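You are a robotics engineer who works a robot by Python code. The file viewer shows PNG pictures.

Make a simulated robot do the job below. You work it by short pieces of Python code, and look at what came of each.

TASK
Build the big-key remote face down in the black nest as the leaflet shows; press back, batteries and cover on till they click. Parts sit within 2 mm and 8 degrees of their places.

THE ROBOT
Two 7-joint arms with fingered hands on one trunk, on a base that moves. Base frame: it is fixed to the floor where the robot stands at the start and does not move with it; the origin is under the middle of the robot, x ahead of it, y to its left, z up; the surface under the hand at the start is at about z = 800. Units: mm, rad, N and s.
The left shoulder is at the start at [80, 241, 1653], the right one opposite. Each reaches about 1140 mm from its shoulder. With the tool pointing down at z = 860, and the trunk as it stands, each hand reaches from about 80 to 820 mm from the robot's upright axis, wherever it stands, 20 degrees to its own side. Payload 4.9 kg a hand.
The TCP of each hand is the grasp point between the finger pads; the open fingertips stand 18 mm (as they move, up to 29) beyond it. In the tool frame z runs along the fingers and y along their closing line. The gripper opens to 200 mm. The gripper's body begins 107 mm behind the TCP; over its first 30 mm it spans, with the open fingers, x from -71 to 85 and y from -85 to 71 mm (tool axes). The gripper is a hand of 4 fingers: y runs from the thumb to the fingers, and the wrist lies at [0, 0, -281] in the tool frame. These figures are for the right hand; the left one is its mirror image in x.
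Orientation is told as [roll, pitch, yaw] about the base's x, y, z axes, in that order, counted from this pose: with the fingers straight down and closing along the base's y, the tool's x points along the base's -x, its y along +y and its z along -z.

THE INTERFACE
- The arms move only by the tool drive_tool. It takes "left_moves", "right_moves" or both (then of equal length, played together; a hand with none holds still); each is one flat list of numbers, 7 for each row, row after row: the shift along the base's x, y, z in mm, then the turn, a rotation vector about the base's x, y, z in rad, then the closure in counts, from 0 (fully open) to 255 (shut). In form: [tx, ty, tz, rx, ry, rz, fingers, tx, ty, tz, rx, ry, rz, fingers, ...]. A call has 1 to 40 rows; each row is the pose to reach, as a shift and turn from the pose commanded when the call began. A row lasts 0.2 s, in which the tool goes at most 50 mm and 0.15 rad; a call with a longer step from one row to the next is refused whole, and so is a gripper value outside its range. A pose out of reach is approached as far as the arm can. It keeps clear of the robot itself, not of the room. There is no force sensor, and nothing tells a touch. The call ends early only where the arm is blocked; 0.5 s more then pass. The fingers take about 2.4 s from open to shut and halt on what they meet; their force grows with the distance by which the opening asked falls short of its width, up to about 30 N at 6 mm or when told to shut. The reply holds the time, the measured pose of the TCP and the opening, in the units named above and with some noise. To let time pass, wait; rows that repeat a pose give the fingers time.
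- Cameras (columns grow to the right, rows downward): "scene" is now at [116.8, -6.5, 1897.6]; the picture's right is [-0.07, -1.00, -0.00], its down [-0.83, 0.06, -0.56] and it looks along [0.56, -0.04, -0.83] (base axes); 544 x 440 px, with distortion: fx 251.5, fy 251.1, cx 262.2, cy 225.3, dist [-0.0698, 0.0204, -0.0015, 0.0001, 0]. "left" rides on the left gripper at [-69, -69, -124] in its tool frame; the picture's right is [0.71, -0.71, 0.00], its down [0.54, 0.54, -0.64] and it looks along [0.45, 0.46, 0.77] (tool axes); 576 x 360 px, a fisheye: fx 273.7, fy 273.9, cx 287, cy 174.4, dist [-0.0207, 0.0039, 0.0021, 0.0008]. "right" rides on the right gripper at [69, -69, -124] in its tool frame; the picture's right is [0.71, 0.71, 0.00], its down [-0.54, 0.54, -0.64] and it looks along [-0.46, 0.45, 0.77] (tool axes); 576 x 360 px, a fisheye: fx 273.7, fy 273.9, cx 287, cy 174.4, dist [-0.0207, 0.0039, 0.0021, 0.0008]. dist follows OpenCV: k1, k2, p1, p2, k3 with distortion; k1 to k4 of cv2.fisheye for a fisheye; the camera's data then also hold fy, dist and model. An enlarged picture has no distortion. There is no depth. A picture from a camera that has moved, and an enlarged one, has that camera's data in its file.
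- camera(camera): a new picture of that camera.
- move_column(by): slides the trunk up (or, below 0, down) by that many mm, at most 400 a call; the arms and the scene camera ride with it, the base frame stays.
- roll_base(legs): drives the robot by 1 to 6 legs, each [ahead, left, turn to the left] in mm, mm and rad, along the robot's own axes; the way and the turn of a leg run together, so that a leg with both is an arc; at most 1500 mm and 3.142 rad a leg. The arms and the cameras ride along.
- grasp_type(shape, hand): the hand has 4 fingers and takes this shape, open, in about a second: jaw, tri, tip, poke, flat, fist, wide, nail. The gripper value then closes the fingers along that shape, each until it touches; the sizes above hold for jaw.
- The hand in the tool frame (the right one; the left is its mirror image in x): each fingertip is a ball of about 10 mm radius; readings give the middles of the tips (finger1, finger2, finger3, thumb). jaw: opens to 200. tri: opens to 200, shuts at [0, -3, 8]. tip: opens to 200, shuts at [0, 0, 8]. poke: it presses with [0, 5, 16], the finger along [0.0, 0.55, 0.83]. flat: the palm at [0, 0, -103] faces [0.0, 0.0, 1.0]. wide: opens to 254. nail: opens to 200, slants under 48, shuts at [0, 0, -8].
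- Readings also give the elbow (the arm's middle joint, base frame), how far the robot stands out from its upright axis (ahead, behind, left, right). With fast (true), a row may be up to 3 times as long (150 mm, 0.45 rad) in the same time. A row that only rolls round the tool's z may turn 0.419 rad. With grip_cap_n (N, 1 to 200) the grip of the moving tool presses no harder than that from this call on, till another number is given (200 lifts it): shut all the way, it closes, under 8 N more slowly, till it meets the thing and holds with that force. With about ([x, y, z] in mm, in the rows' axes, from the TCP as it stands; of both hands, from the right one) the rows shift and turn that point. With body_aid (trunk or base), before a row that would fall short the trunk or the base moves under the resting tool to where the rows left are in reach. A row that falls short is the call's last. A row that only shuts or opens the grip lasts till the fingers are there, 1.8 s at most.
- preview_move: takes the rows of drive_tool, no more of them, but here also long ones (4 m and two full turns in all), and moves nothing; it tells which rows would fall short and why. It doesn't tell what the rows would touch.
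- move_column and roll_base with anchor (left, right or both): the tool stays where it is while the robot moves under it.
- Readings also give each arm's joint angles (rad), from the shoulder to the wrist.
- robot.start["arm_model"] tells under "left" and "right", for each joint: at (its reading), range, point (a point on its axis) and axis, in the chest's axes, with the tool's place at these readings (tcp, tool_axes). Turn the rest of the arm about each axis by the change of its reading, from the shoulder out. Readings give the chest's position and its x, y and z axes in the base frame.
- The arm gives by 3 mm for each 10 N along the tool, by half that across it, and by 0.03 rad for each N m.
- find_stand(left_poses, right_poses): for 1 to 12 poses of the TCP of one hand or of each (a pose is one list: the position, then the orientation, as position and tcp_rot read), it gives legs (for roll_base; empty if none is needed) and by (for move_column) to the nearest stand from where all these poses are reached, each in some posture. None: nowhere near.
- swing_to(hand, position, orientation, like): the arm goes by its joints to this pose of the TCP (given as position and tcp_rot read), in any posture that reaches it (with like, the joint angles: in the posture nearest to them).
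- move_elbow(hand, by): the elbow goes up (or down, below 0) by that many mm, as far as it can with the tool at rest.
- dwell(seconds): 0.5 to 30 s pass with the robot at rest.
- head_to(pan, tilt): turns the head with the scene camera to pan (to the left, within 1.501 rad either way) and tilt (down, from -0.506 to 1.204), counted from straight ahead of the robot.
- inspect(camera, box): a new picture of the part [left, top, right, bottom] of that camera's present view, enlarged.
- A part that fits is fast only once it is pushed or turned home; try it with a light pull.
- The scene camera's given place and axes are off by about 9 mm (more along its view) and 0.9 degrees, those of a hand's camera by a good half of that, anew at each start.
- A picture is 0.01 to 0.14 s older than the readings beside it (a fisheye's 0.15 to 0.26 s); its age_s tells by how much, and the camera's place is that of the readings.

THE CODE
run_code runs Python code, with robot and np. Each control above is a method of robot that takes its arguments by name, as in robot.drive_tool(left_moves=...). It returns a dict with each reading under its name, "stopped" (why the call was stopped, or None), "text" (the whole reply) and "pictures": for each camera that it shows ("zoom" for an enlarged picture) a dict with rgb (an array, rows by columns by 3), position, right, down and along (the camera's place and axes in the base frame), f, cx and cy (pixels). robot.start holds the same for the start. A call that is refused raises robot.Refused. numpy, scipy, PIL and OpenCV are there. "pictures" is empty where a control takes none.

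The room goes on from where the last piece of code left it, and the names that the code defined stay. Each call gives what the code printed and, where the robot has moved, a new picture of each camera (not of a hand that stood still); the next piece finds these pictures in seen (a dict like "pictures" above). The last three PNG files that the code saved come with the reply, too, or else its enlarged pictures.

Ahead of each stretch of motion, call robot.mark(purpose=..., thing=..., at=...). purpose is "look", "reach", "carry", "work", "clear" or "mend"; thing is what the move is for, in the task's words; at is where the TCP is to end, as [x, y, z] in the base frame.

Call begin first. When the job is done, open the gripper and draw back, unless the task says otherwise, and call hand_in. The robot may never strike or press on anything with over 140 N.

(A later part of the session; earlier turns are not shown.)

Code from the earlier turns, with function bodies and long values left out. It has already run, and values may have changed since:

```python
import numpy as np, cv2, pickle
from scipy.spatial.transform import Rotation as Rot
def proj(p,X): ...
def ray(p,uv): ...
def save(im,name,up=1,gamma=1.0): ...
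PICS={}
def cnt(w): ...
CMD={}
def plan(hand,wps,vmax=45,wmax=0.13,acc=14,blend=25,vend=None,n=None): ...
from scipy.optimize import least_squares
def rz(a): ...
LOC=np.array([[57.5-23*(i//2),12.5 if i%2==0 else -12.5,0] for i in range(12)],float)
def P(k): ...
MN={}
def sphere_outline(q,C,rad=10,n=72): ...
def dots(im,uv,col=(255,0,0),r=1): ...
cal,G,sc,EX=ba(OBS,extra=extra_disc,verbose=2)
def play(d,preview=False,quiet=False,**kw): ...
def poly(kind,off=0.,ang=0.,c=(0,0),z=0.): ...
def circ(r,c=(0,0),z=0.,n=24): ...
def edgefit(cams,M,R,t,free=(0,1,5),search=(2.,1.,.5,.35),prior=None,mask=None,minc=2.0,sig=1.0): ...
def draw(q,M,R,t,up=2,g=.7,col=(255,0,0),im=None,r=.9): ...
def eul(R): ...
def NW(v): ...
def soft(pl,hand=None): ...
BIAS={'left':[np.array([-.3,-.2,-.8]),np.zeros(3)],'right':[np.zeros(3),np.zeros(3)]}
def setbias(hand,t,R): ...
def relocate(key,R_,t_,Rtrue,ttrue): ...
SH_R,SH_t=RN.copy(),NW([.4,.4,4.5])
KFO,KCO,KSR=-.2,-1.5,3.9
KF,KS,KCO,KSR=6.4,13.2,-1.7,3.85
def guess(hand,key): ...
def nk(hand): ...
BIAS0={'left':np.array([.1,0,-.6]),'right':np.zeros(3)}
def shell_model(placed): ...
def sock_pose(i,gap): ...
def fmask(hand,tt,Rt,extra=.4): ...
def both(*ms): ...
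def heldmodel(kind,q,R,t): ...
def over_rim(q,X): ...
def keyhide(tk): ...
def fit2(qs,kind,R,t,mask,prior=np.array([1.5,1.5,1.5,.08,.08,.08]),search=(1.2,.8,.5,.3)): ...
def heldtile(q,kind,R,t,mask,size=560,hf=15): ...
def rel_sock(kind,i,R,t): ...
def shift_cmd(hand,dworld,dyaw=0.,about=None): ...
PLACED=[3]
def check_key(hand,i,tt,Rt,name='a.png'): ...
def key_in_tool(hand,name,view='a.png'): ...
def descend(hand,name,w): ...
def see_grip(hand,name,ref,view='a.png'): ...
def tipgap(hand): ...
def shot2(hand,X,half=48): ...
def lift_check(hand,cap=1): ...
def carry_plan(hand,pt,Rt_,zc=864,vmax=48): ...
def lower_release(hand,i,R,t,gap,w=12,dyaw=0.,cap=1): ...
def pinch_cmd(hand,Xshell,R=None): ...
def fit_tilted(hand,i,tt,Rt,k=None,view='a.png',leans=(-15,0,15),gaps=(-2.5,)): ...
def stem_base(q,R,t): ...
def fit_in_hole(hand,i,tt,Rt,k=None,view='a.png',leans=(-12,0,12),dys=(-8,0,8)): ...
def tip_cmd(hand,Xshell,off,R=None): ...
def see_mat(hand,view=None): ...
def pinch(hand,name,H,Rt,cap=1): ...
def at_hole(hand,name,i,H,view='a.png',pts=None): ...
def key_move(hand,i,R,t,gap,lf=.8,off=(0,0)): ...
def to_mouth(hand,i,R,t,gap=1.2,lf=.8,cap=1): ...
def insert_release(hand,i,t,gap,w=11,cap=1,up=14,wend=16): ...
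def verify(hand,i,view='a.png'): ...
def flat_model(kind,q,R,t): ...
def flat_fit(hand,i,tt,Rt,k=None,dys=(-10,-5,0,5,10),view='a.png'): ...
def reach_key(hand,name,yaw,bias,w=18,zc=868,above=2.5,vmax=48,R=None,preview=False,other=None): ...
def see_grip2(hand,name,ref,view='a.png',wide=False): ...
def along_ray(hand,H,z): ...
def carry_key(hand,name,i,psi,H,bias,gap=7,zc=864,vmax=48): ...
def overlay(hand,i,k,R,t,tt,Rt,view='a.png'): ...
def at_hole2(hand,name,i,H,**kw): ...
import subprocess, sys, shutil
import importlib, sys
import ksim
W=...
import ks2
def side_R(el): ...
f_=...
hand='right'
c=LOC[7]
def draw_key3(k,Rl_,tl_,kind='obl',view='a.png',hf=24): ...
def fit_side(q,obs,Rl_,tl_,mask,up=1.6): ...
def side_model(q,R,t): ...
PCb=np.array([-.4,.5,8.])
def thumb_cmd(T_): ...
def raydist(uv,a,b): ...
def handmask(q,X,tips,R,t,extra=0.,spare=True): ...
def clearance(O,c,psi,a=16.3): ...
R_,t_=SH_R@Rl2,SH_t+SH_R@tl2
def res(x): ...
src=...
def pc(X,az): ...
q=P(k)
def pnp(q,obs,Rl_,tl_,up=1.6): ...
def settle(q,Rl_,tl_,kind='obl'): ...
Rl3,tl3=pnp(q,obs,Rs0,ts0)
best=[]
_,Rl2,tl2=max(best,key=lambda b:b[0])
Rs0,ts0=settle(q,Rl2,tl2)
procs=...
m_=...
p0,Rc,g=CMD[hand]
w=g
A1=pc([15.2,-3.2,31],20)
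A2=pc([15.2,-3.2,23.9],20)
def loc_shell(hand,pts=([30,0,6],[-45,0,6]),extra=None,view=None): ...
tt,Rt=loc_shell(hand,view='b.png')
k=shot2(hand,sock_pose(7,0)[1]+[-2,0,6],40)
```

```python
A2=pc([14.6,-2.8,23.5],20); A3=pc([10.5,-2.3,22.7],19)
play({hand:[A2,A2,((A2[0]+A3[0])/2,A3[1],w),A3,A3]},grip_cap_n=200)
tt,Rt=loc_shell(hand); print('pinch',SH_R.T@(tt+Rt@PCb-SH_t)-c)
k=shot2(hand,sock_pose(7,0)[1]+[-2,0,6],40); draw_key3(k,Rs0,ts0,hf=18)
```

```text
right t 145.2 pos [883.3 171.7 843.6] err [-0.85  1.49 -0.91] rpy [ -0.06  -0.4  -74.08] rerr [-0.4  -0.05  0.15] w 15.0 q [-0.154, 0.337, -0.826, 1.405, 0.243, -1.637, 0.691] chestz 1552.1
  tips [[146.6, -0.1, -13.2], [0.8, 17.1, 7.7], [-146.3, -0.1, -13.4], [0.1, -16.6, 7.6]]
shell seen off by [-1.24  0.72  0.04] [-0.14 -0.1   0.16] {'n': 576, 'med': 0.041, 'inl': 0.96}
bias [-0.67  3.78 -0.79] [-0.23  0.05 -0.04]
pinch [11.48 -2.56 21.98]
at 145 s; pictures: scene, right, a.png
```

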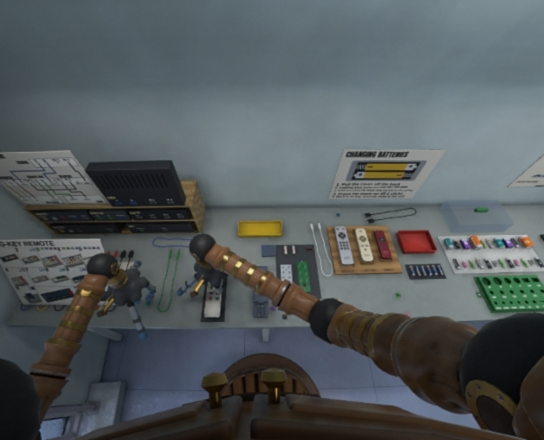

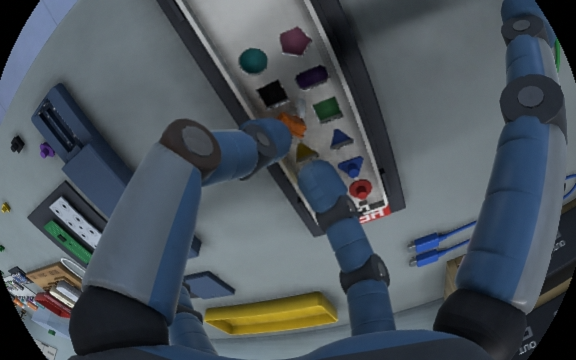

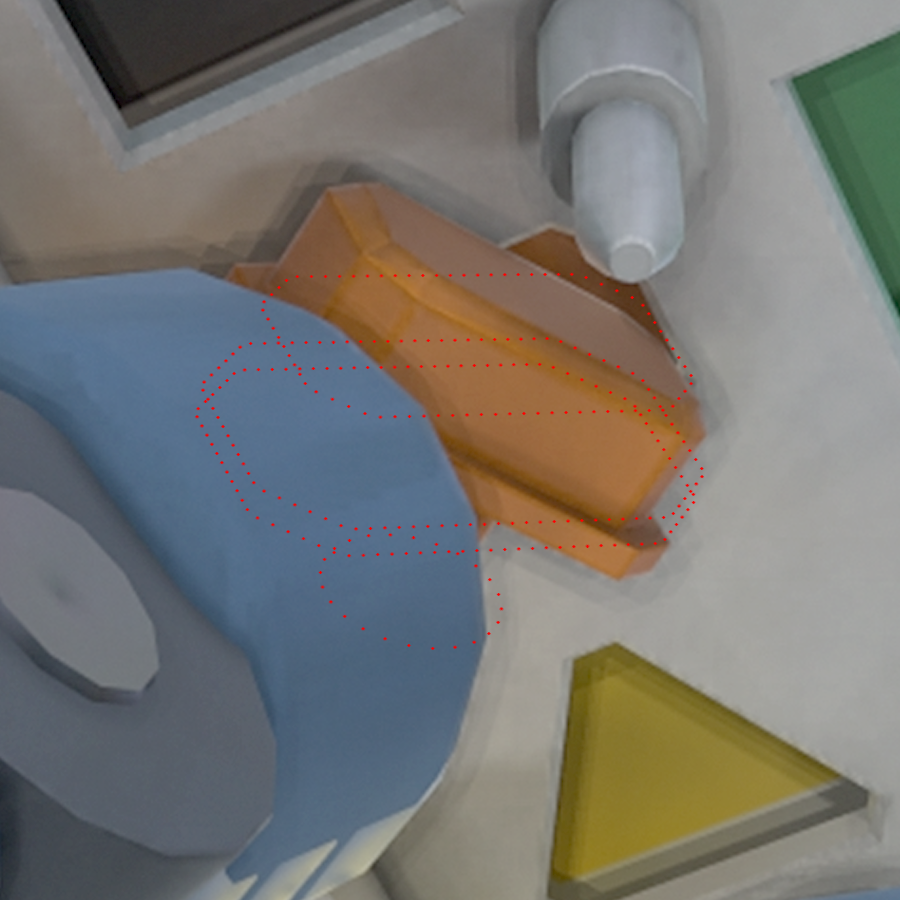

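```python
q=P(k)
def pnp_crop(q,obs,Rl_,tl_,Rinit,tinit,hf_):
    R_,t_=SH_R@Rl_,SH_t+SH_R@tl_; uv0=proj(q,t_+R_@[0,0,6])[0]; hf=hf_*q['f']/((t_-q['position'])@q['along']); s_=900/(2*hf)
    return pnp(q,[(X,(np.array(uv)-449.5)/s_+uv0) for X,uv in obs],Rinit,tinit,up=1)
obs=[((4.85,6.49,.9),(412,305)),((4.85,-6.49,.9),(690,440)),((2.84,8.5,.9),(366,258)),((4.85,6.49,5),(383,362)),((4.85,-6.49,5),(620,522)),((6.35,-7.11,6.3),(620,578)),((6.35,-7.11,5),(635,548)),((3.46,-10,5),(666,540)),((-2.84,8.5,.9),(328,190)),((2.84,8.5,5),(323,318))]
Rl3,tl3=pnp_crop(q,obs,Rs0,ts0,rz(np.radians(-28))@Rs0,ts0,18); print(Rl3,tl3-LOC[7])
m_=fmask(hand,tt,Rt,.5); R,t=SH_R@Rl3,SH_t+SH_R@tl3; M=side_model(q,R,t)
R,t,inf=edgefit([q],M,R,t,free=range(6),search=(.5,.3),prior=np.array([.2,.2,.2,.3,.3,.3]),mask=m_,minc=.8); Rl2,tl2=SH_R.T@R,SH_R.T@(t-SH_t); print(inf,Rl2,tl2-LOC[7]); draw_key3(k,Rl2,tl2,hf=16)
Rs1,ts1=settle(q,Rl2,tl2)
```

```text
[ 7. -6. -6.  0.  3. -5. -8.  8. -1. -0.  0. -3.  2. -1.  2.  1.  4. -0. -5.  7.]
[[ 0.06 -0.88  0.46]
 [ 0.27 -0.43 -0.86]
 [ 0.96  0.18  0.21]] [-4.34  5.52  4.77]
{'n': 165, 'med': 0.062, 'inl': 0.74} [[ 0.2  -0.86  0.47]
 [ 0.31 -0.4  -0.86]
 [ 0.93  0.32  0.18]] [-10.33   7.99  16.21]
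seen [-12.8   9.1  21.2] [ 0.47 -0.86  0.18] [-0.86 -0.4   0.32] settled [-14.9   9.    6.6] [ 0.07 -0.93  0.36] [-0.95 -0.17 -0.25]
at 145 s; pictures: a.png
```

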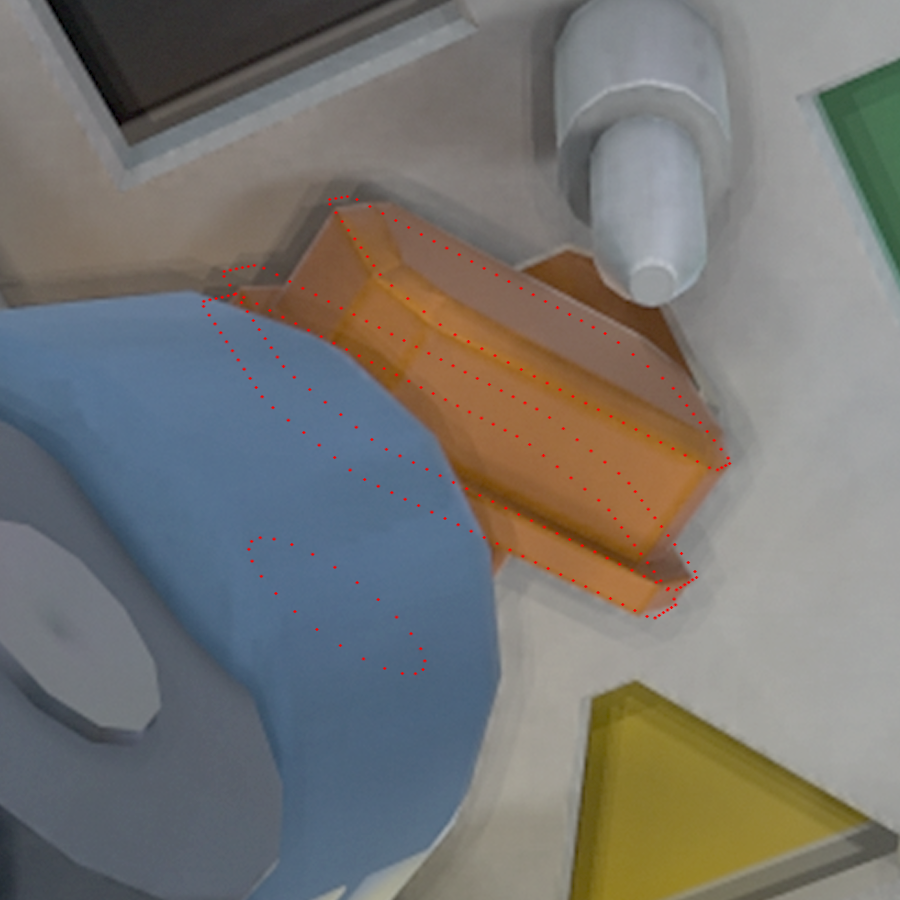

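```python
Rs1,ts1=settle(q,Rl3,tl3); draw_key3(k,Rs1,ts1,hf=16)
importlib.reload(ks2)
def Qrow(X,az,A=19.7): return np.r_[np.array(X)+c,np.radians(az),A,0]
Q=np.array([Qrow([15.2,-4.7,27],20),Qrow([15.2,-4.7,24.7],20),Qrow([15.3,-3.1,22.7],20),Qrow([11.5,-2.6,21.7],19),Qrow([11.5,-2.6,21.69],19)])
G=[(mf,mp,dz) for mf in (.15,.3,.5,.8) for mp in (.3,.6,1.,1.5) for dz in (0,.8)]; W=np.repeat(Q[None],len(G),0); W[:,:,2]+=np.array([g_[2] for g_ in G])[:,None]
R_,t_,f_,_,b_=ks2.run(W,Rs0,ts0,np.array([g_[0] for g_ in G]),np.zeros(len(G),bool),speed=.1,mup=np.array([g_[1] for g_ in G]),keep=True,settle=300)
for g_,R1,t1,f1 in zip(G,R_,t_,f_): print(g_,np.round(t1-c,1),np.round(R1[:,2],2),np.round(R1[:,1],2),round(f1,1))
```

```text
seen [-5.3  5.9  6.7] [ 0.46 -0.86  0.21] [-0.88 -0.43  0.18] settled [-5.2  6.1  6.4] [ 0.47 -0.85  0.23] [-0.88 -0.42  0.22]
Traceback (most recent call last):
  File "code166", line 2, in <module>
    importlib.reload(ks2)
    ~~~~~~~~~~~~~~~~^^^^^
ImportError: module ks2 not in sys.modules
at 145 s; pictures: a.png
```

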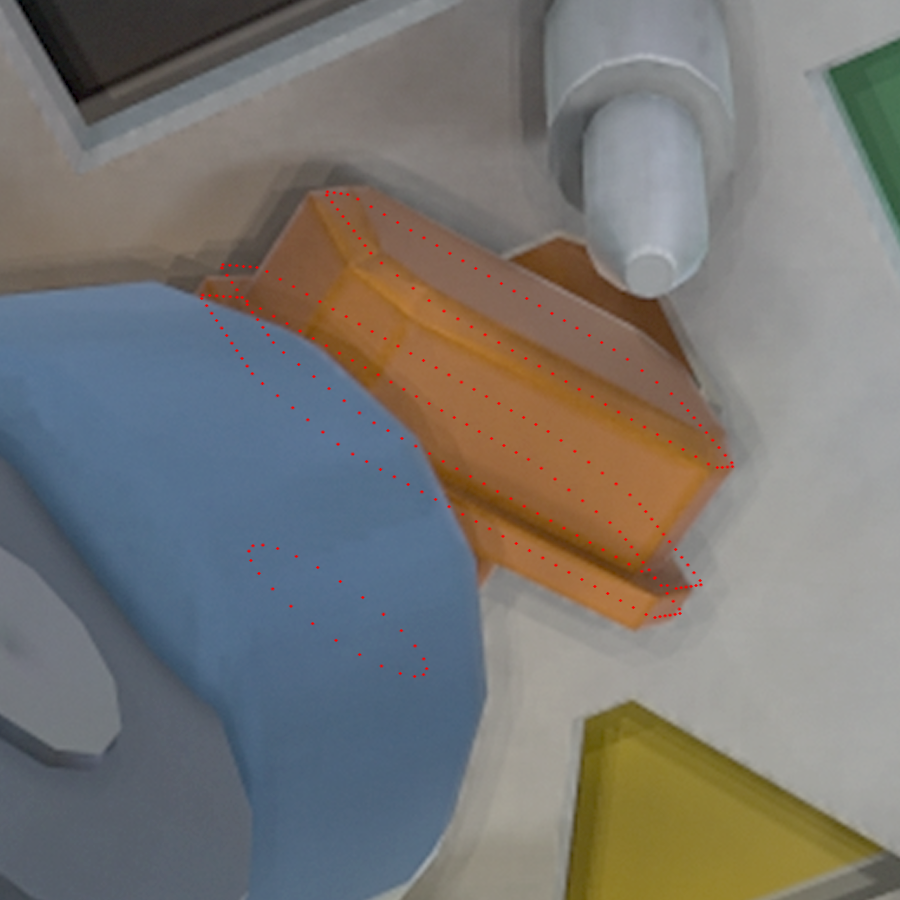

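```python
import ks2
def Qrow(X,az,A=19.7): return np.r_[np.array(X)+c,np.radians(az),A,0]
Q=np.array([Qrow([15.2,-4.7,27],20),Qrow([15.2,-4.7,24.7],20),Qrow([15.3,-3.1,22.7],20),Qrow([11.5,-2.6,21.7],19),Qrow([11.5,-2.6,21.69],19)])
G=[(mf,mp,dz) for mf in (.15,.3,.5,.8) for mp in (.3,.6,1.,1.5) for dz in (0,.8)]; W=np.repeat(Q[None],len(G),0); W[:,:,2]+=np.array([g_[2] for g_ in G])[:,None]
R_,t_,f_,_,b_=ks2.run(W,Rs0,ts0,np.array([g_[0] for g_ in G]),np.zeros(len(G),bool),speed=.1,mup=np.array([g_[1] for g_ in G]),keep=True,settle=300)
for g_,R1,t1,f1 in zip(G,R_,t_,f_): print(g_,np.round(t1-c,1),np.round(R1[:,2],2),np.round(R1[:,1],2),round(f1,1))
X=ts1+(ksim.Sim('obl',[Rs1],[ts1],.4).P+[0,0,4.9])@Rs1.T; print(np.linalg.norm(X-ks2.balls(Q[-1:])[0,1],axis=1).min())
for nm,V in (('cap0',poly('obl',KCO,z=.8)),('flange',poly('obl',KFO,z=5.6)),('stem',circ(4,z=13.2,n=4))): print(nm,np.round(ts1+V@Rs1.T-LOC[7],1).tolist())
```

```text
(0.15, 0.3, 0) [-5.2  4.8  4.5] [ 0.71 -0.67  0.2 ] [-0.7  -0.64  0.32] 2.5
(0.15, 0.3, 0.8) [-5.3  4.6  5. ] [ 0.73 -0.66  0.18] [-0.68 -0.67  0.3 ] 2.1
(0.15, 0.6, 0) [-5.2  4.7  4.6] [ 0.72 -0.67  0.18] [-0.69 -0.65  0.31] 2.6
(0.15, 0.6, 0.8) [-5.4  4.6  5.1] [ 0.73 -0.66  0.17] [-0.68 -0.67  0.3 ] 2.2
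(0.15, 1.0, 0) [-5.2  4.7  4.6] [ 0.72 -0.67  0.18] [-0.69 -0.65  0.31] 2.5
(0.15, 1.0, 0.8) [-5.4  4.6  5.1] [ 0.73 -0.66  0.17] [-0.68 -0.67  0.3 ] 2.2
(0.15, 1.5, 0) [-5.2  4.7  4.6] [ 0.72 -0.67  0.18] [-0.69 -0.65  0.31] 2.5
(0.15, 1.5, 0.8) [-5.4  4.6  5.1] [ 0.73 -0.66  0.17] [-0.68 -0.67  0.3 ] 2.2
(0.3, 0.3, 0) [-5.3  4.6  4.4] [ 0.72 -0.66  0.21] [-0.68 -0.65  0.33] 2.7
(0.3, 0.3, 0.8) [-5.4  4.5  5. ] [ 0.75 -0.64  0.17] [-0.66 -0.68  0.32] 2.1
(0.3, 0.6, 0) [-5.3  4.6  4.5] [ 0.73 -0.65  0.2 ] [-0.68 -0.66  0.33] 2.6
(0.3, 0.6, 0.8) [-5.4  4.5  5. ] [ 0.74 -0.65  0.18] [-0.67 -0.68  0.31] 2.2
(0.3, 1.0, 0) [-5.3  4.6  4.5] [ 0.73 -0.65  0.2 ] [-0.68 -0.66  0.33] 2.6
(0.3, 1.0, 0.8) [-5.4  4.5  5. ] [ 0.74 -0.65  0.18] [-0.67 -0.68  0.31] 2.2
(0.3, 1.5, 0) [-5.3  4.6  4.5] [ 0.73 -0.65  0.2 ] [-0.68 -0.66  0.33] 2.6
(0.3, 1.5, 0.8) [-5.4  4.5  5. ] [ 0.74 -0.65  0.18] [-0.67 -0.68  0.31] 2.2
(0.5, 0.3, 0) [-5.4  4.4  4.8] [ 0.75 -0.64  0.18] [-0.66 -0.68  0.33] 2.8
(0.5, 0.3, 0.8) [-5.3  4.3  5.1] [ 0.75 -0.64  0.16] [-0.65 -0.68  0.34] 2.3
(0.5, 0.6, 0) [-5.4  4.4  4.8] [ 0.75 -0.64  0.17] [-0.66 -0.68  0.33] 2.8
(0.5, 0.6, 0.8) [-5.3  4.3  5.1] [ 0.75 -0.64  0.16] [-0.65 -0.68  0.34] 2.3
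(0.5, 1.0, 0) [-5.3  4.4  4.8] [ 0.75 -0.64  0.17] [-0.66 -0.68  0.33] 2.8
(0.5, 1.0, 0.8) [-5.3  4.3  5.1] [ 0.75 -0.64  0.16] [-0.65 -0.68  0.34] 2.3
(0.5, 1.5, 0) [-5.3  4.4  4.8] [ 0.75 -0.64  0.17] [-0.66 -0.68  0.33] 2.8
(0.5, 1.5, 0.8) [-5.3  4.3  5.1] [ 0.75 -0.64  0.16] [-0.65 -0.68  0.34] 2.3
(0.8, 0.3, 0) [-5.4  4.3  4.9] [ 0.75 -0.63  0.18] [-0.65 -0.68  0.33] 2.9
(0.8, 0.3, 0.8) [-5.4  4.3  5.2] [ 0.76 -0.64  0.16] [-0.65 -0.68  0.34] 2.4
(0.8, 0.6, 0) [-5.3  4.3  4.8] [ 0.75 -0.64  0.17] [-0.65 -0.68  0.34] 2.9
(0.8, 0.6, 0.8) [-5.4  4.3  5.2] [ 0.76 -0.64  0.16] [-0.65 -0.68  0.34] 2.4
(0.8, 1.0, 0) [-5.4  4.3  4.8] [ 0.75 -0.64  0.17] [-0.65 -0.68  0.34] 2.8
(0.8, 1.0, 0.8) [-5.4  4.3  5.2] [ 0.76 -0.64  0.16] [-0.65 -0.68  0.34] 2.4
(0.8, 1.5, 0) [-5.4  4.3  4.8] [ 0.75 -0.64  0.17] [-0.65 -0.68  0.34] 2.8
(0.8, 1.5, 0.8) [-5.4  4.3  5.2] [ 0.76 -0.64  0.16] [-0.65 -0.68  0.34] 2.4
10.737846743209781
cap0 [[-10.1, 4.2, 12.6], [-12.0, 2.7, 11.1], [-12.5, 1.0, 5.8], [-11.0, 1.2, 3.4], [0.5, 6.6, 0.5], [2.4, 8.1, 1.9], [2.9, 9.9, 7.3], [1.4, 9.7, 9.7]]
flange [[-8.2, 0.3, 15.3], [-11.0, -1.8, 13.2], [-11.7, -4.0, 6.6], [-9.4, -3.6, 3.2], [3.1, 2.3, 0.1], [5.9, 4.5, 2.1], [6.6, 6.6, 8.7], [4.3, 6.3, 12.1]]
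stem [[1.4, -3.9, 13.2], [-2.5, -6.8, 10.3], [0.6, -6.4, 5.6], [4.5, -3.5, 8.5]]
at 145 s; pictures: none, as the robot has not moved
```

```python
pickle.dump((Rs1,ts1),open('k0.pkl','wb'))
s_=open('ks2.py').read()
s_=s_.replace("mup=1.0):","mup=1.0,rad=12.5):").replace("ten=np.full(B,12.5)","ten=np.broadcast_to(rad,(B,))").replace("q[:,4]>12.5","q[:,4]>ten")
open('ks2.py','w').write(s_)
src='''
from ks2 import *
seed=int(sys.argv[1]); rng=np.random.default_rng(seed); R0,t0=pickle.load(open('k0.pkl','rb')); c=np.r_[LOC[7],0,0,0,0]; out=[]
for it in range(int(sys.argv[2])):
    Qs=[]
    while len(Qs)<130:
        q=np.array([rng.uniform(-4.5,0),rng.uniform(-3,5),rng.uniform(15.05,18),np.radians(rng.uniform(-10,30)),24.5,rng.uniform(-1.5,.5)])+c
        q2=q.copy(); q2[4]=19; Q=np.array([q+[0,0,2,0,0,0],q,q,q+[0,0,7,0,0,0]])
        if free(np.array([q,q2]),-1): Qs.append(Q)
    Q=np.array(Qs); B=len(Q); mu=rng.uniform(.25,.6,B); big=rng.random(B)<.5; rad=np.where(big,12.5,10); mup=rng.uniform(.4,.9,B); W=Q.copy(); W[:,:,4]+=(rad-12.5)[:,None]; W[:,:,2]+=rng.uniform(0,1.5,B)[:,None]
    R,t,f,_,b=run(W,R0,t0,mu,big,np.full(B,1.),(1,9),keep=True,settle=200,mup=mup,rad=rad,speed=.14); out+=list(zip(Q-c,mup,big,R,t-c[:3],f,b-c[:3])); pickle.dump(out,open('out%d.pkl'%seed,'wb'))
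'''
open('ks5.py','w').write(src)
procs=[subprocess.Popen([sys.executable,'ks5.py',str(s_),'5'],stderr=open('err%d.txt'%s_,'w')) for s_ in (13,14)]
for p_ in procs: p_.wait()
print(open('err13.txt').read()[-600:])
out=sum([pickle.load(open('out%d.pkl'%s_,'rb')) for s_ in (13,14)],[]); com=np.array([(o[4]+o[3]@[0,0,4.9])[2] for o in out]); ok=com>11; print(len(out),ok.mean())
A=np.array([np.r_[o[0][1,:3],np.degrees(o[0][1,3]),o[0][1,5]] for o in out]); sc=np.array([1.5,.9,.7,6,1.2]); mup=np.array([o[1] for o in out]); big=np.array([o[2] for o in out])
print([float(round(ok[(mup>a_)&(mup<a_+.1)].mean(),2)) for a_ in np.arange(.4,.85,.1)],ok[big].mean(),ok[~big].mean())
wgt=np.exp(-.5*(((A[:,None]-A[None])/sc)**2).sum(2)); pr=(wgt@ok)/(wgt.sum(1)+1)
for j in np.argsort(-pr)[:16]:
    o=out[j]; print(np.round(A[j],1),'p',round(pr[j],2),'ok',ok[j],'big',int(o[2]),'mu',round(o[1],2),'stem',np.round(o[3][:,2],2),'long',np.round(o[3][:,1],2),'gap',round(np.linalg.norm(o[6][0]-o[6][1])-5*o[2],1))
```

```text
1300 0.02923076923076923
[0.0, 0.0, 0.0, 0.04, 0.1] 0.042709867452135494 0.014492753623188406
[-3.7  0.9 15.5 -1.9  0.4] p 0.23 ok False big 1 mu 0.62 stem [ 0.52 -0.85 -0.06] long [-0.66 -0.45  0.6 ] gap 27.7
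[-3.9  0.5 15.4 -3.1 -0. ] p 0.23 ok True big 1 mu 0.78 stem [ 0.46 -0.86  0.23] long [-0.88 -0.41  0.23] gap 33.7
[-3.5  1.  15.5 -3.2 -0.4] p 0.22 ok False big 0 mu 0.67 stem [ 0.47 -0.86  0.18] long [-0.88 -0.43  0.21] gap 22.4
[-4.2  1.9 15.5  0.6 -0.2] p 0.22 ok True big 0 mu 0.8 stem [ 0.55 -0.8   0.24] long [-0.83 -0.49  0.26] gap 32.4
[-3.6  1.9 15.5 -1.6 -0.1] p 0.21 ok False big 1 mu 0.62 stem [ 0.54 -0.84  0.01] long [-0.66 -0.41  0.63] gap 29.1
[-4.2  0.4 15.6 -0.7  0.4] p 0.21 ok True big 1 mu 0.82 stem [ 0.49 -0.84  0.23] long [-0.87 -0.43  0.24] gap 32.6
[-4.   1.3 15.9 -1.6 -0.2] p 0.21 ok True big 0 mu 0.74 stem [ 0.49 -0.84  0.25] long [-0.87 -0.44  0.23] gap 32.0
[-4.1  2.1 15.6  1.2  0.1] p 0.18 ok True big 1 mu 0.85 stem [ 0.59 -0.79  0.16] long [-0.78 -0.52  0.35] gap 31.7
[-4.3  0.9 16.4 -7.3 -0.2] p 0.18 ok False big 1 mu 0.66 stem [ 0.43 -0.87  0.23] long [-0.9  -0.38  0.23] gap 21.8
[-4.   1.  15.4  3.6 -0.2] p 0.18 ok True big 1 mu 0.74 stem [ 0.57 -0.8   0.2 ] long [-0.81 -0.5   0.3 ] gap 32.2
[-4.3  1.7 16.3 -4.2  0.3] p 0.17 ok False big 0 mu 0.6 stem [ 0.52 -0.83  0.2 ] long [-0.85 -0.46  0.26] gap 22.1
[-3.7  1.  16.4 -3.4 -0.9] p 0.16 ok False big 0 mu 0.66 stem [ 0.5  -0.84  0.23] long [-0.86 -0.45  0.24] gap 22.2
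[-4.5  0.4 15.9  2.2  0.3] p 0.16 ok True big 0 mu 0.73 stem [ 0.52 -0.83  0.21] long [-0.84 -0.46  0.29] gap 31.4
[-4.   0.2 16.  -3.1 -0.4] p 0.15 ok True big 1 mu 0.78 stem [ 0.47 -0.86  0.21] long [-0.87 -0.41  0.27] gap 31.4
[-3.7  1.9 16.   0.  -0.4] p 0.15 ok True big 1 mu 0.74 stem [ 0.56 -0.81  0.2 ] long [-0.82 -0.49  0.3 ] gap 31.9
[-4.3  2.5 15.7  2.7  0.2] p 0.14 ok False big 0 mu 0.77 stem [ 0.55 -0.81  0.22] long [-0.83 -0.5   0.25] gap 23.2
at 145 s; pictures: none, as the robot has not moved
```

```python
def sil_fit(hand,k,tt_,Rt_,a_f,a_t,view=None):
    q=P(k); f=q['rgb'].astype(np.float32); oc=Rt_.T@(q['position']-tt_); im=(255*(q['rgb']/255.)**.6).astype(np.uint8); g=cv2.GaussianBlur(f,(0,0),.8); mx=-1 if hand=='left' else 1
    for nm,sg,sl,a_,ou in (('finger',1,49,a_f,3.7),('thumb',-1,32,a_t,2.9)):
        C=np.array([0,sg*(a_+ou),7.8]); ax=np.array([0,sg*np.sin(np.radians(sl)),-np.cos(np.radians(sl))]); uv=sphere_outline(q,tt_+Rt_@C,12.5,120); c0=proj(q,tt_+Rt_@C)[0]; d=proj(q,tt_+Rt_@(C+ax))[0]-c0; d/=np.linalg.norm(d)
        n=uv-c0; n/=np.linalg.norm(n,axis=1)[:,None]; sel=n@d<0.05; uv,n=uv[sel],n[sel]; s=np.arange(-12,12.1,.25); G=(uv[:,None]+n[:,None]*s[None,:,None]).astype(np.float32)
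        pr=cv2.remap(g,G[...,0],G[...,1],cv2.INTER_LINEAR); bl=pr[...,2]-pr[...,0]; gr=bl[:,:-4]-bl[:,4:]; j=gr.argmax(1); E=uv+n*s[j+2][:,None]; good=gr.max(1)>.4*np.median(gr.max(1)); E=E[good]; dots(im,E,(255,0,0),.7)
        D=ray(q,E)@Rt_
        def res(x): v=x-oc; return np.linalg.norm(v-D*(D@v)[:,None],axis=1)-12.5
        r=least_squares(res,C,loss='cauchy',f_scale=.15); print(hand,nm,'centre if R=12.5',np.round(r.x,2),'dist',round(np.linalg.norm(r.x-oc),1),'rms',np.round(np.median(np.abs(r.fun)),3),len(E))
    if view: save(im,view,up=1.5)
kl=shot2('left',CMD['left'][0]+BIAS['left'][0]+CMD['left'][1]@[0,0,4],55); tl_,Rl_=guess('left',kl); sil_fit('left',kl,tl_,Rl_,18,18)
kr=shot2('right',tt+Rt@[0,0,4],55); sil_fit('right',kr,tt,Rt,17,16.8,'a.png')
print(MN)
```

```text
left finger centre if R=12.5 [-0.24 21.52  7.37] dist 167.9 rms 0.092 61
left thumb centre if R=12.5 [  0.7  -20.36   8.85] dist 151.7 rms 0.057 55
right finger centre if R=12.5 [ 0.51 20.2   6.36] dist 165.8 rms 0.111 62
right thumb centre if R=12.5 [ -0.87 -19.05   8.82] dist 151.1 rms 0.042 59
{'left': (array([ -68.66,  -69.18, -123.37]), array([[ 0.71,  0.54,  0.45],
       [-0.71,  0.54,  0.45],
       [ 0.  , -0.64,  0.77]])), 'right': (array([  67.97,  -68.88, -123.74]), array([[ 0.71, -0.54, -0.45],
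       [ 0.71,  0.54,  0.45],
       [-0.  , -0.64,  0.77]]))}
at 145 s; pictures: a.png
```

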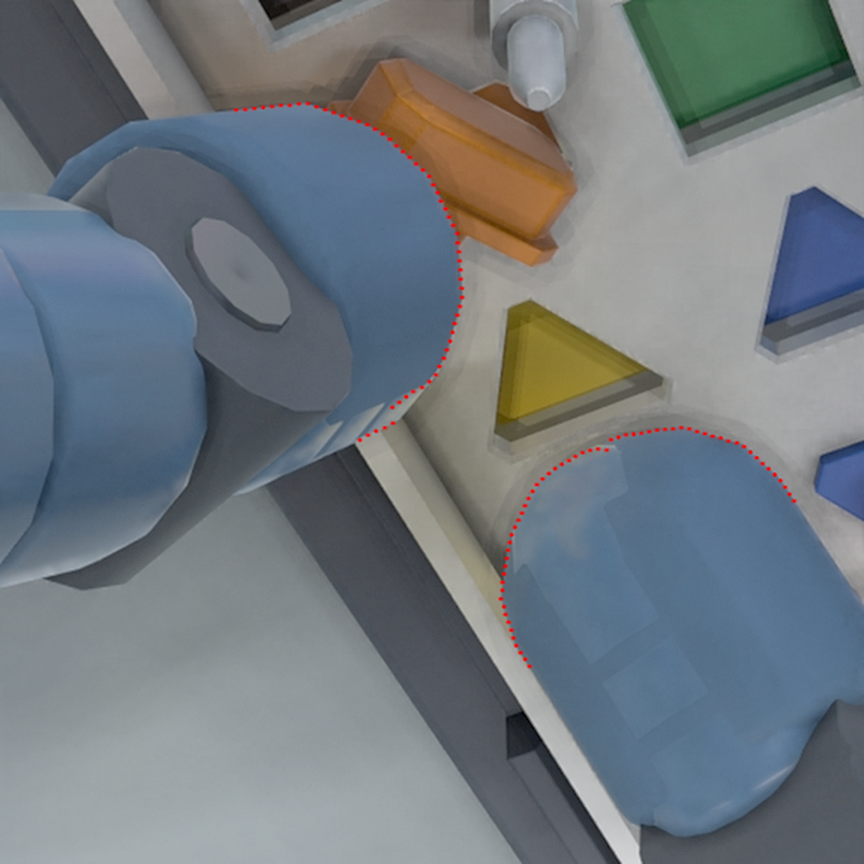

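```python
src='''
import ks2
from ksim import *
mode=sys.argv[1]; rng=np.random.default_rng(int(sys.argv[2])); R0,t0=pickle.load(open('k0.pkl','rb')); c=np.r_[LOC[7],0]
def path(p):
    TH=p[:9].reshape(3,3); AZ=np.radians(p[9:12]); A=19.7 if mode=='wide' else max(p[12],14.5)
    Q=np.array([np.r_[t[:2]+A*np.array([np.cos(z),np.sin(z)]),t[2],z,A,0] for t,z in zip(TH,AZ)])
    return np.vstack([Q[0]+[0,0,3.5,0,0,0],Q,Q[-1]+[0,0,5,0,1.5,0]])+np.r_[c,0,0,0]
def evaluate(PP,n,dz=0):
    W=np.repeat(np.array([path(p) for p in PP]),n,0); B=len(W); W=W+rng.normal(size=(B,1,6))*[.6,.6,.6,.01,.3,.3]; W[:,:,2]+=dz
    rad=np.where(np.arange(B)%3==0,11,12.5); W[:,:,4]+=(rad-12.5)[:,None]
    R,t,f,_,b=ks2.run(W,R0,t0,rng.uniform(.15,.7,B),np.zeros(B,bool),speed=.17,mup=rng.uniform(.5,1.2,B),settle=450,rad=rad)
    up=R[:,2,2]; s=np.where(up>.93,1,np.where(up>.6,.2+.5*(up-.6),np.where(up<-.5,-1,.2*up)))-.1*np.maximum(0,f-4)
    return s.reshape(-1,n).mean(1),up.reshape(-1,n),t.reshape(-1,n,3)-c,R.reshape(-1,n,3,3)
if __name__=='__main__':
    m=np.array([-12,-8,22,-17,-3,21,-24,3,19.5,18,14,10,16]); sd=np.array([4,3,1.3,3,3,1.3,3,2.5,1.2,10,10,10,1.3]); C=np.diag(sd**2)
    for it in range(int(sys.argv[3])):
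        PP=[]
        while len(PP)<80:
            p=rng.multivariate_normal(m,C)
            if ks2.free(path(p),0): PP.append(p)
        PP=np.array(PP); s,up,t,R=evaluate(PP,3); j=np.argsort(-s)[:18]; E=PP[j]; C=.5*C+.45*((E-m).T@(E-m))/len(E); m=E.mean(0)
        print(it,round(s.mean(),2),round(s[j].mean(),2),'upright',round((up>.93).mean(),2),'down',round((up<-.5).mean(),2),np.round(m,1).tolist(),flush=True); pickle.dump((m,C),open('cem_%s.pkl'%mode,'wb'))
'''
open('ks7.py','w').write(src)
procs=[subprocess.Popen([sys.executable,'ks7.py',m_,'1','8'],stdout=open('log_%s.txt'%m_,'w'),stderr=subprocess.STDOUT) for m_ in ('wide','free')]
for p_ in procs: p_.wait()
for m_ in ('wide','free'): print(open('log_%s.txt'%m_).read())
```

```text
0 0.15 0.41 upright 0.05 down 0.01 [-13.7, -7.0, 22.5, -18.2, -4.2, 20.7, -24.8, 2.6, 19.5, 20.7, 14.2, 11.9, 16.1]
1 0.24 0.57 upright 0.11 down 0.0 [-14.7, -6.7, 22.9, -19.0, -3.5, 20.8, -26.1, 2.5, 19.1, 19.7, 7.5, 12.7, 15.7]
2 0.24 0.56 upright 0.14 down 0.02 [-14.3, -6.7, 22.9, -18.6, -3.8, 20.9, -27.1, 2.6, 19.0, 19.0, 5.4, 15.0, 15.2]
3 0.28 0.59 upright 0.15 down 0.0 [-15.2, -7.3, 23.2, -19.4, -2.6, 20.4, -28.1, 3.2, 18.9, 17.7, 2.6, 17.6, 14.9]
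4 0.37 0.77 upright 0.26 down 0.02 [-16.6, -7.6, 23.5, -20.4, -2.3, 19.6, -28.4, 2.9, 18.4, 19.3, -2.0, 18.7, 14.6]
5 0.41 0.78 upright 0.28 down 0.0 [-16.7, -6.9, 23.2, -20.9, -2.5, 19.7, -28.7, 3.0, 18.1, 19.2, -3.3, 19.9, 14.7]
6 0.52 0.84 upright 0.43 down 0.01 [-16.7, -6.7, 22.8, -20.3, -3.1, 19.9, -28.4, 2.9, 18.0, 19.0, -2.9, 20.2, 14.8]
7 0.52 0.88 upright 0.4 down 0.0 [-16.4, -6.9, 23.1, -20.7, -2.7, 19.9, -29.0, 3.0, 18.2, 19.9, -3.5, 20.8, 14.6]

0 0.34 0.81 upright 0.26 down 0.0 [-12.0, -7.0, 21.8, -18.0, -4.3, 21.0, -25.4, 2.3, 19.8, 21.0, 18.0, 9.0, 16.0]
1 0.4 0.89 upright 0.33 down 0.0 [-12.7, -6.7, 21.6, -17.9, -4.5, 20.7, -25.1, 1.9, 19.4, 20.8, 14.6, 8.3, 16.4]
2 0.48 0.9 upright 0.4 down 0.0 [-13.1, -7.7, 21.8, -18.3, -4.4, 20.2, -25.0, 2.0, 19.1, 22.1, 14.8, 9.3, 16.4]
3 0.57 0.98 upright 0.48 down 0.0 [-13.7, -8.6, 22.0, -17.5, -4.2, 20.2, -25.2, 2.3, 19.5, 18.9, 15.0, 8.1, 16.3]
4 0.69 1.0 upright 0.6 down 0.0 [-13.2, -8.8, 22.3, -17.3, -4.4, 20.2, -25.5, 2.3, 19.9, 14.7, 19.8, 7.6, 16.0]
5 0.73 1.0 upright 0.66 down 0.0 [-13.0, -8.9, 22.6, -17.8, -4.3, 20.0, -25.4, 2.4, 19.8, 13.8, 22.4, 9.2, 16.0]
6 0.75 1.0 upright 0.67 down 0.0 [-13.3, -9.0, 22.3, -18.3, -3.2, 19.9, -25.5, 2.1, 20.0, 15.3, 22.2, 10.2, 16.0]
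7 0.76 1.0 upright 0.69 down 0.0 [-13.0, -9.3, 22.5, -18.1, -3.1, 19.8, -25.6, 2.4, 20.2, 17.0, 22.3, 10.4, 15.9]

at 145 s; pictures: none, as the robot has not moved
```

```python
p0,Rc,g=CMD[hand]; BIAS[hand][0]=np.array([-1.3,4.5,-.8]); w=cnt(7.2)
robot.mark(purpose='mend',thing='orange key',at=[float(x) for x in pc([2.3,-4.6,22.5],17)[0]])
A1=pc([2.3,-5.2,31],17); A2=pc([2.3,-5.0,25],17)
play({hand:soft(plan(hand,[(p0+[0,-1.5,10],None,g),A1,A2],vmax=6,acc=4,vend=4,blend=3))},grip_cap_n=200)
tt,Rt=loc_shell(hand); print('pinch',SH_R.T@(tt+Rt@PCb-SH_t)-c)
k=shot2(hand,sock_pose(7,0)[1]+[-2,0,6],40); draw_key3(k,Rs1,ts1,hf=18)
```

```text
right t 147.1 pos [874.4 169.3 847.2] err [-1.08  1.74 -0.34] rpy [ -0.11  -0.17 -75.97] rerr [-0.19  0.07  0.26] w 11.1 q [-0.15, 0.314, -0.82, 1.436, 0.225, -1.653, 0.723] chestz 1552.1
  tips [[136.3, 0.6, -4.5], [-0.3, 4.7, 2.3], [-130.2, 0.2, -0.2], [-0.2, -8.7, 3.7]]
shell seen off by [ 0.76  0.43 -0.02] [ 0.01 -0.06  0.11] {'n': 575, 'med': 0.043, 'inl': 0.96}
bias [-2.2   4.82 -0.76] [-0.29  0.05  0.14]
pinch [ 1.38 -4.77 25.04]
at 147 s; pictures: scene, right, a.png
```

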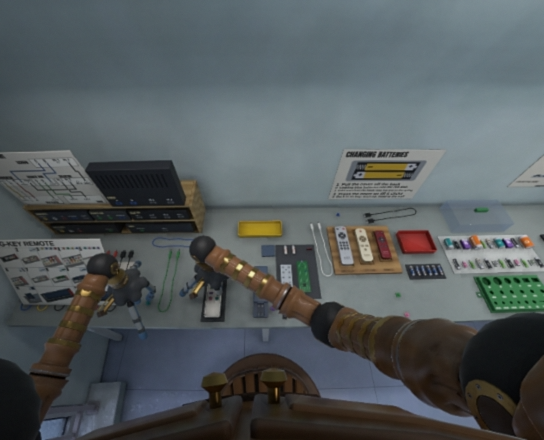

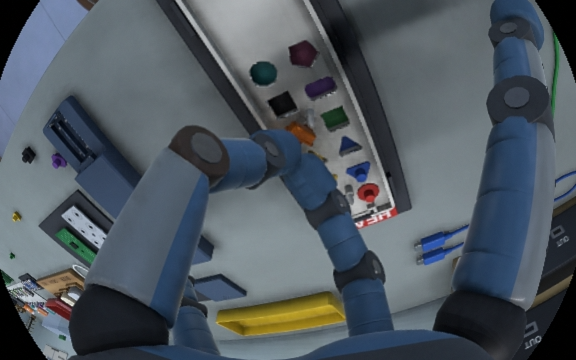

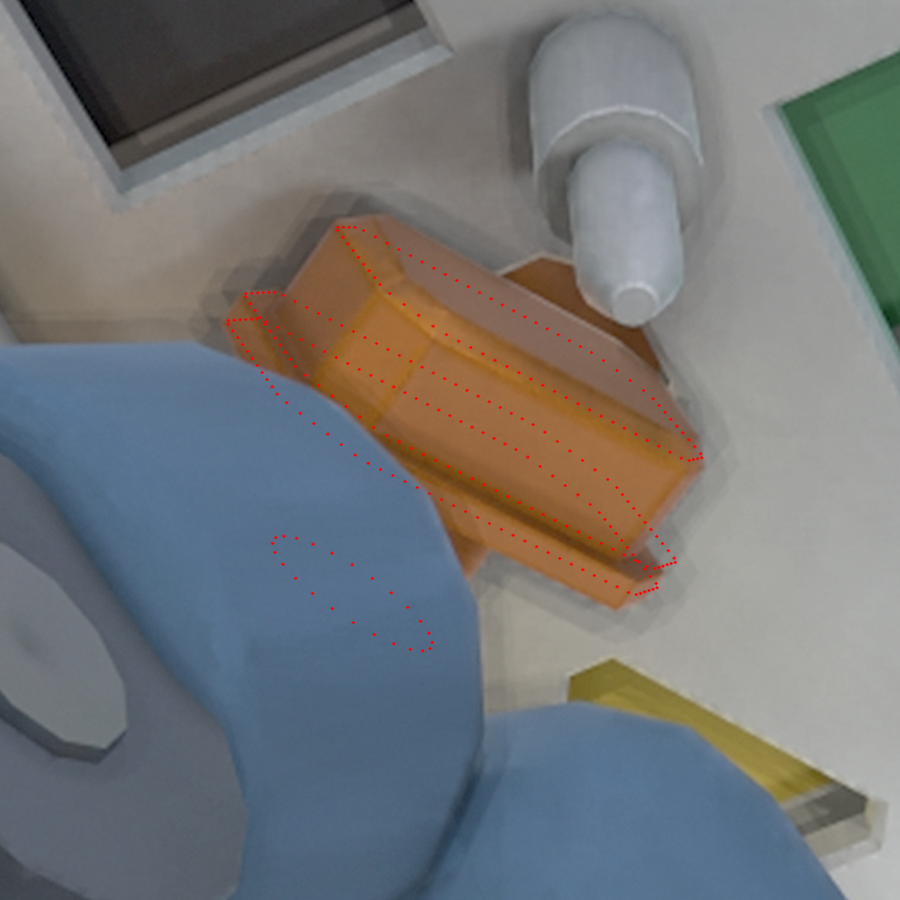

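```python
p0,Rc,g=CMD[hand]; p1=p0+[0,0,4]
play({hand:[(p1,Rc,g),(p1,Rc,255)]},grip_cap_n=1)
```

```text
right t 148.2 pos [874.7 168.5 849.9] err [-0.78  0.94 -1.64] rpy [ -0.11  -0.29 -75.97] rerr [-0.31  0.04  0.26] w 0.1 q [-0.148, 0.312, -0.819, 1.447, 0.225, -1.663, 0.721] chestz 1552.1
  tips [[145.6, 1.0, -11.5], [-0.3, 8.4, 7.7], [-144.6, 0.2, -11.8], [0.2, -8.8, 8.7]]
at 148 s; pictures: scene, right
```

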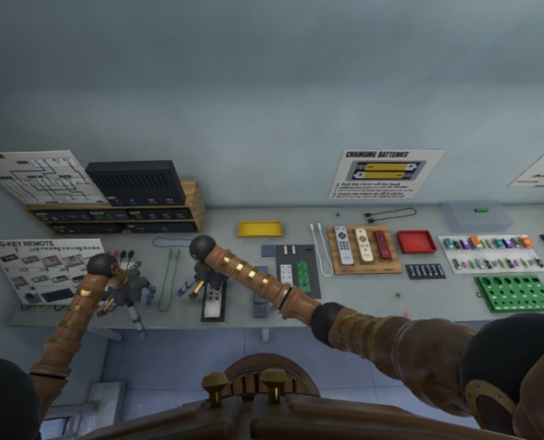

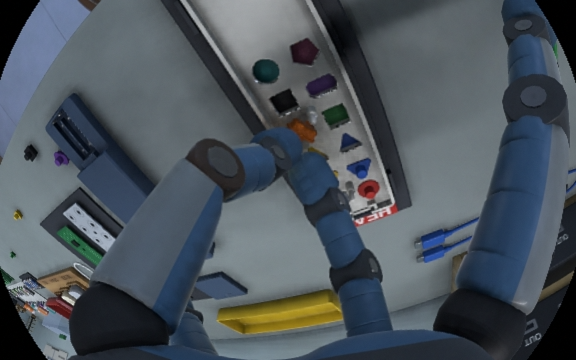

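```python
BIAS[hand][0]=np.array([-2.0,4.7,-.9]); w=cnt(8); p0,Rc,g=CMD[hand]
A2=pc([2.3,-4.9,25.5],17); A3=pc([2.3,-4.6,22.3],17)
play({hand:[(p0,Rc,w),A2,((A2[0]+A3[0])/2,Rc,w),A3,A3]},grip_cap_n=200)
tt,Rt=loc_shell(hand); print('pinch',SH_R.T@(tt+Rt@PCb-SH_t)-c)
k=shot2(hand,sock_pose(7,0)[1]+[-2,0,6],40); draw_key3(k,Rs1,ts1,hf=18)
```

```text
right t 149.9 pos [875.5 168.5 843.7] err [-0.7   0.74 -1.24] rpy [ -0.11  -0.29 -75.97] rerr [-0.31  0.04  0.26] w 8.7 q [-0.152, 0.316, -0.819, 1.426, 0.227, -1.646, 0.719] chestz 1552.1
  tips [[144.4, 0.0, -10.4], [-0.2, 13.6, 8.2], [-145.9, 0.2, -13.4], [0.2, -14.3, 8.7]]
shell seen off by [ 0.23  0.67 -0.09] [ 0.01 -0.12  0.07] {'n': 525, 'med': 0.044, 'inl': 0.97}
bias [-2.08  4.13 -1.04] [-0.34  0.12  0.14]
pinch [ 2.24 -5.22 22.17]
at 150 s; pictures: scene, right, a.png
```

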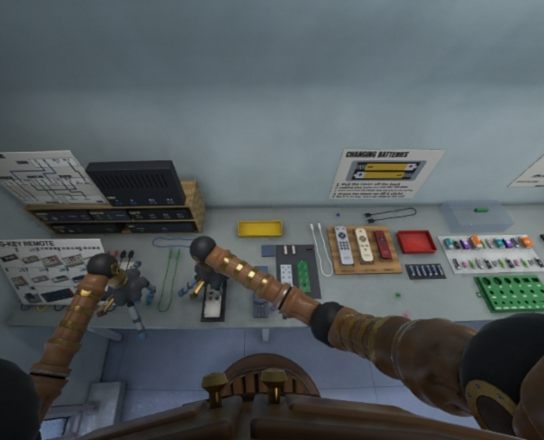

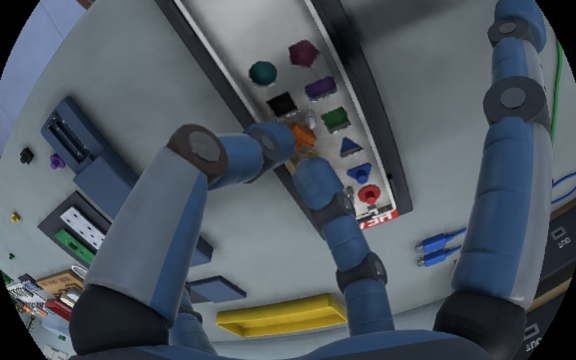

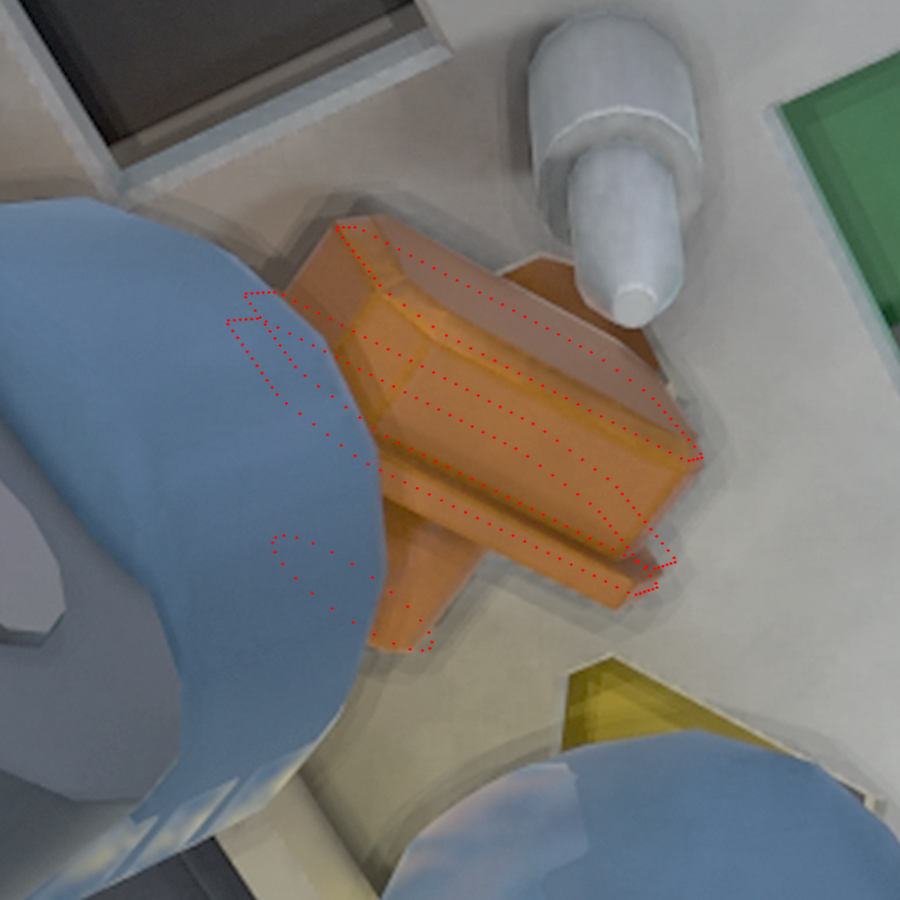

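```python
A4=pc([-2.8,3.2,19.6],22)
play({hand:soft(plan(hand,[A4],vmax=2.8,acc=2.5))},grip_cap_n=200)
tt,Rt=loc_shell(hand); print('pinch',SH_R.T@(tt+Rt@PCb-SH_t)-c)
k=shot2(hand,sock_pose(7,0)[1]+[-4,3,6],40); draw_key3(k,Rs1,ts1,hf=18)
```

```text
right t 151.4 pos [870.6 177.1 841.1] err [-1.    0.74 -1.28] rpy [ -0.11   0.11 -71.51] rerr [ 0.07  0.15 -0.27] w 8.8 q [-0.161, 0.323, -0.831, 1.415, 0.241, -1.632, 0.66] chestz 1552.2
  tips [[144.4, 0.0, -10.4], [-0.4, 14.6, 7.9], [-145.9, 0.2, -13.4], [0.2, -14.3, 8.7]]
shell seen off by [-0.72  0.99 -0.28] [-0.07 -0.22  0.11] {'n': 276, 'med': 0.04, 'inl': 0.94}
bias [-1.43  3.61 -1.13] [ 0.16  0.38 -0.35]
pinch [-2.18  2.74 19.51]
at 153 s; pictures: scene, right, a.png
```

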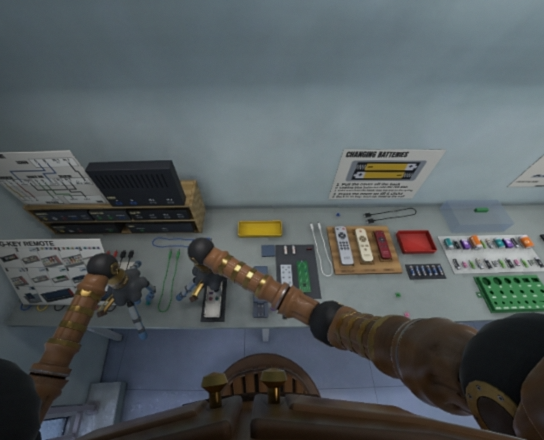

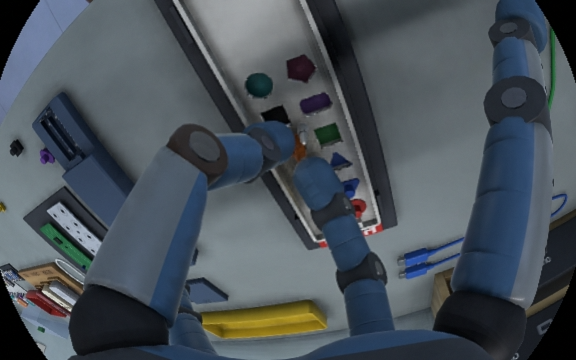

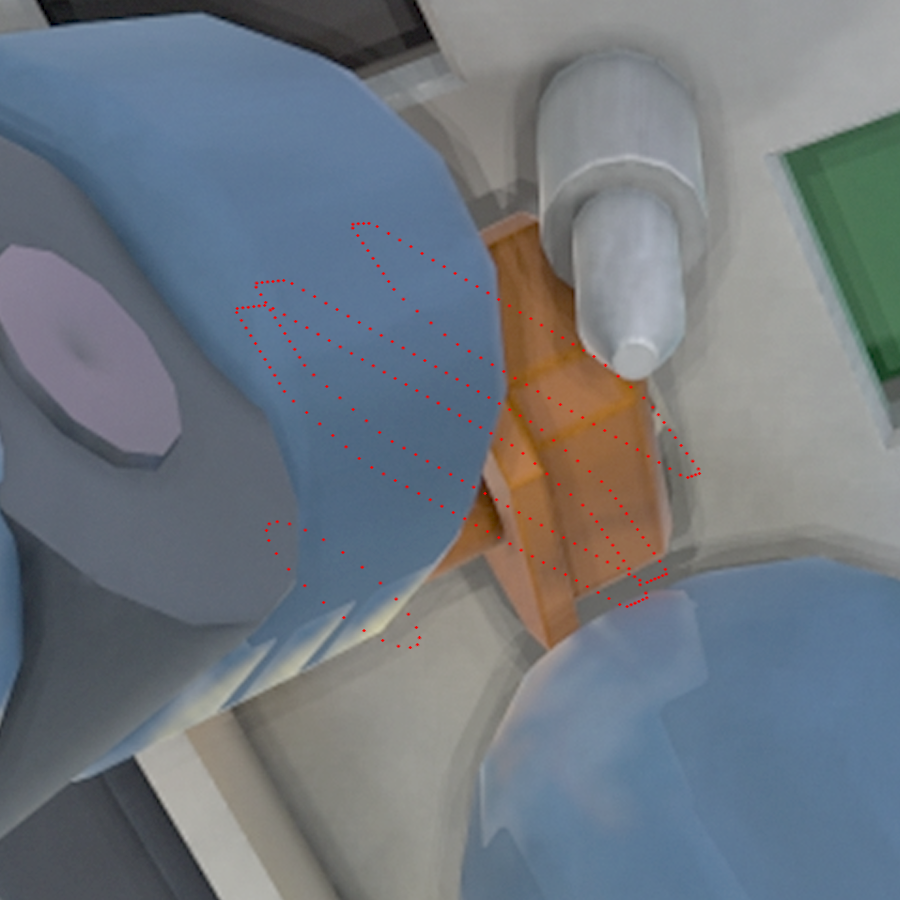

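```python
p0,Rc,g=CMD[hand]; w=cnt(24)
play({hand:[(p0+[0,-.5,2],Rc,g),(p0+[0,-1,6],Rc,g),(p0+[0,-1,10],Rc,cnt(16)),(p0+[0,-1,11],Rc,w),(p0+[0,-1,11],Rc,w),(p0+[0,-1,11],Rc,w)]},grip_cap_n=200)
tt,Rt=loc_shell(hand); print('pinch',SH_R.T@(tt+Rt@PCb-SH_t)-c)
k=shot2(hand,sock_pose(7,0)[1]+[-3,3,6],32); save(PICS[k]['rgb'],'a.png',up=1.6,gamma=.6)
```

```text
right t 154.3 pos [872.  176.3 850.8] err [ 0.4   0.94 -2.58] rpy [ -0.11   0.11 -71.51] rerr [ 0.07  0.15 -0.27] w 24.0 q [-0.157, 0.323, -0.827, 1.442, 0.241, -1.658, 0.66] chestz 1552.1
  tips [[144.4, 0.0, -10.4], [0.2, 21.9, 8.6], [-145.9, 0.2, -13.4], [-0.4, -21.6, 7.9]]
shell seen off by [-0.18  0.05  0.09] [-0.17 -0.12  0.13] {'n': 603, 'med': 0.038, 'inl': 0.97}
bias [-0.93  3.99 -1.84] [ 0.25  0.31 -0.39]
pinch [-1.63  2.16 29.79]
at 154 s; pictures: scene, right, a.png
```

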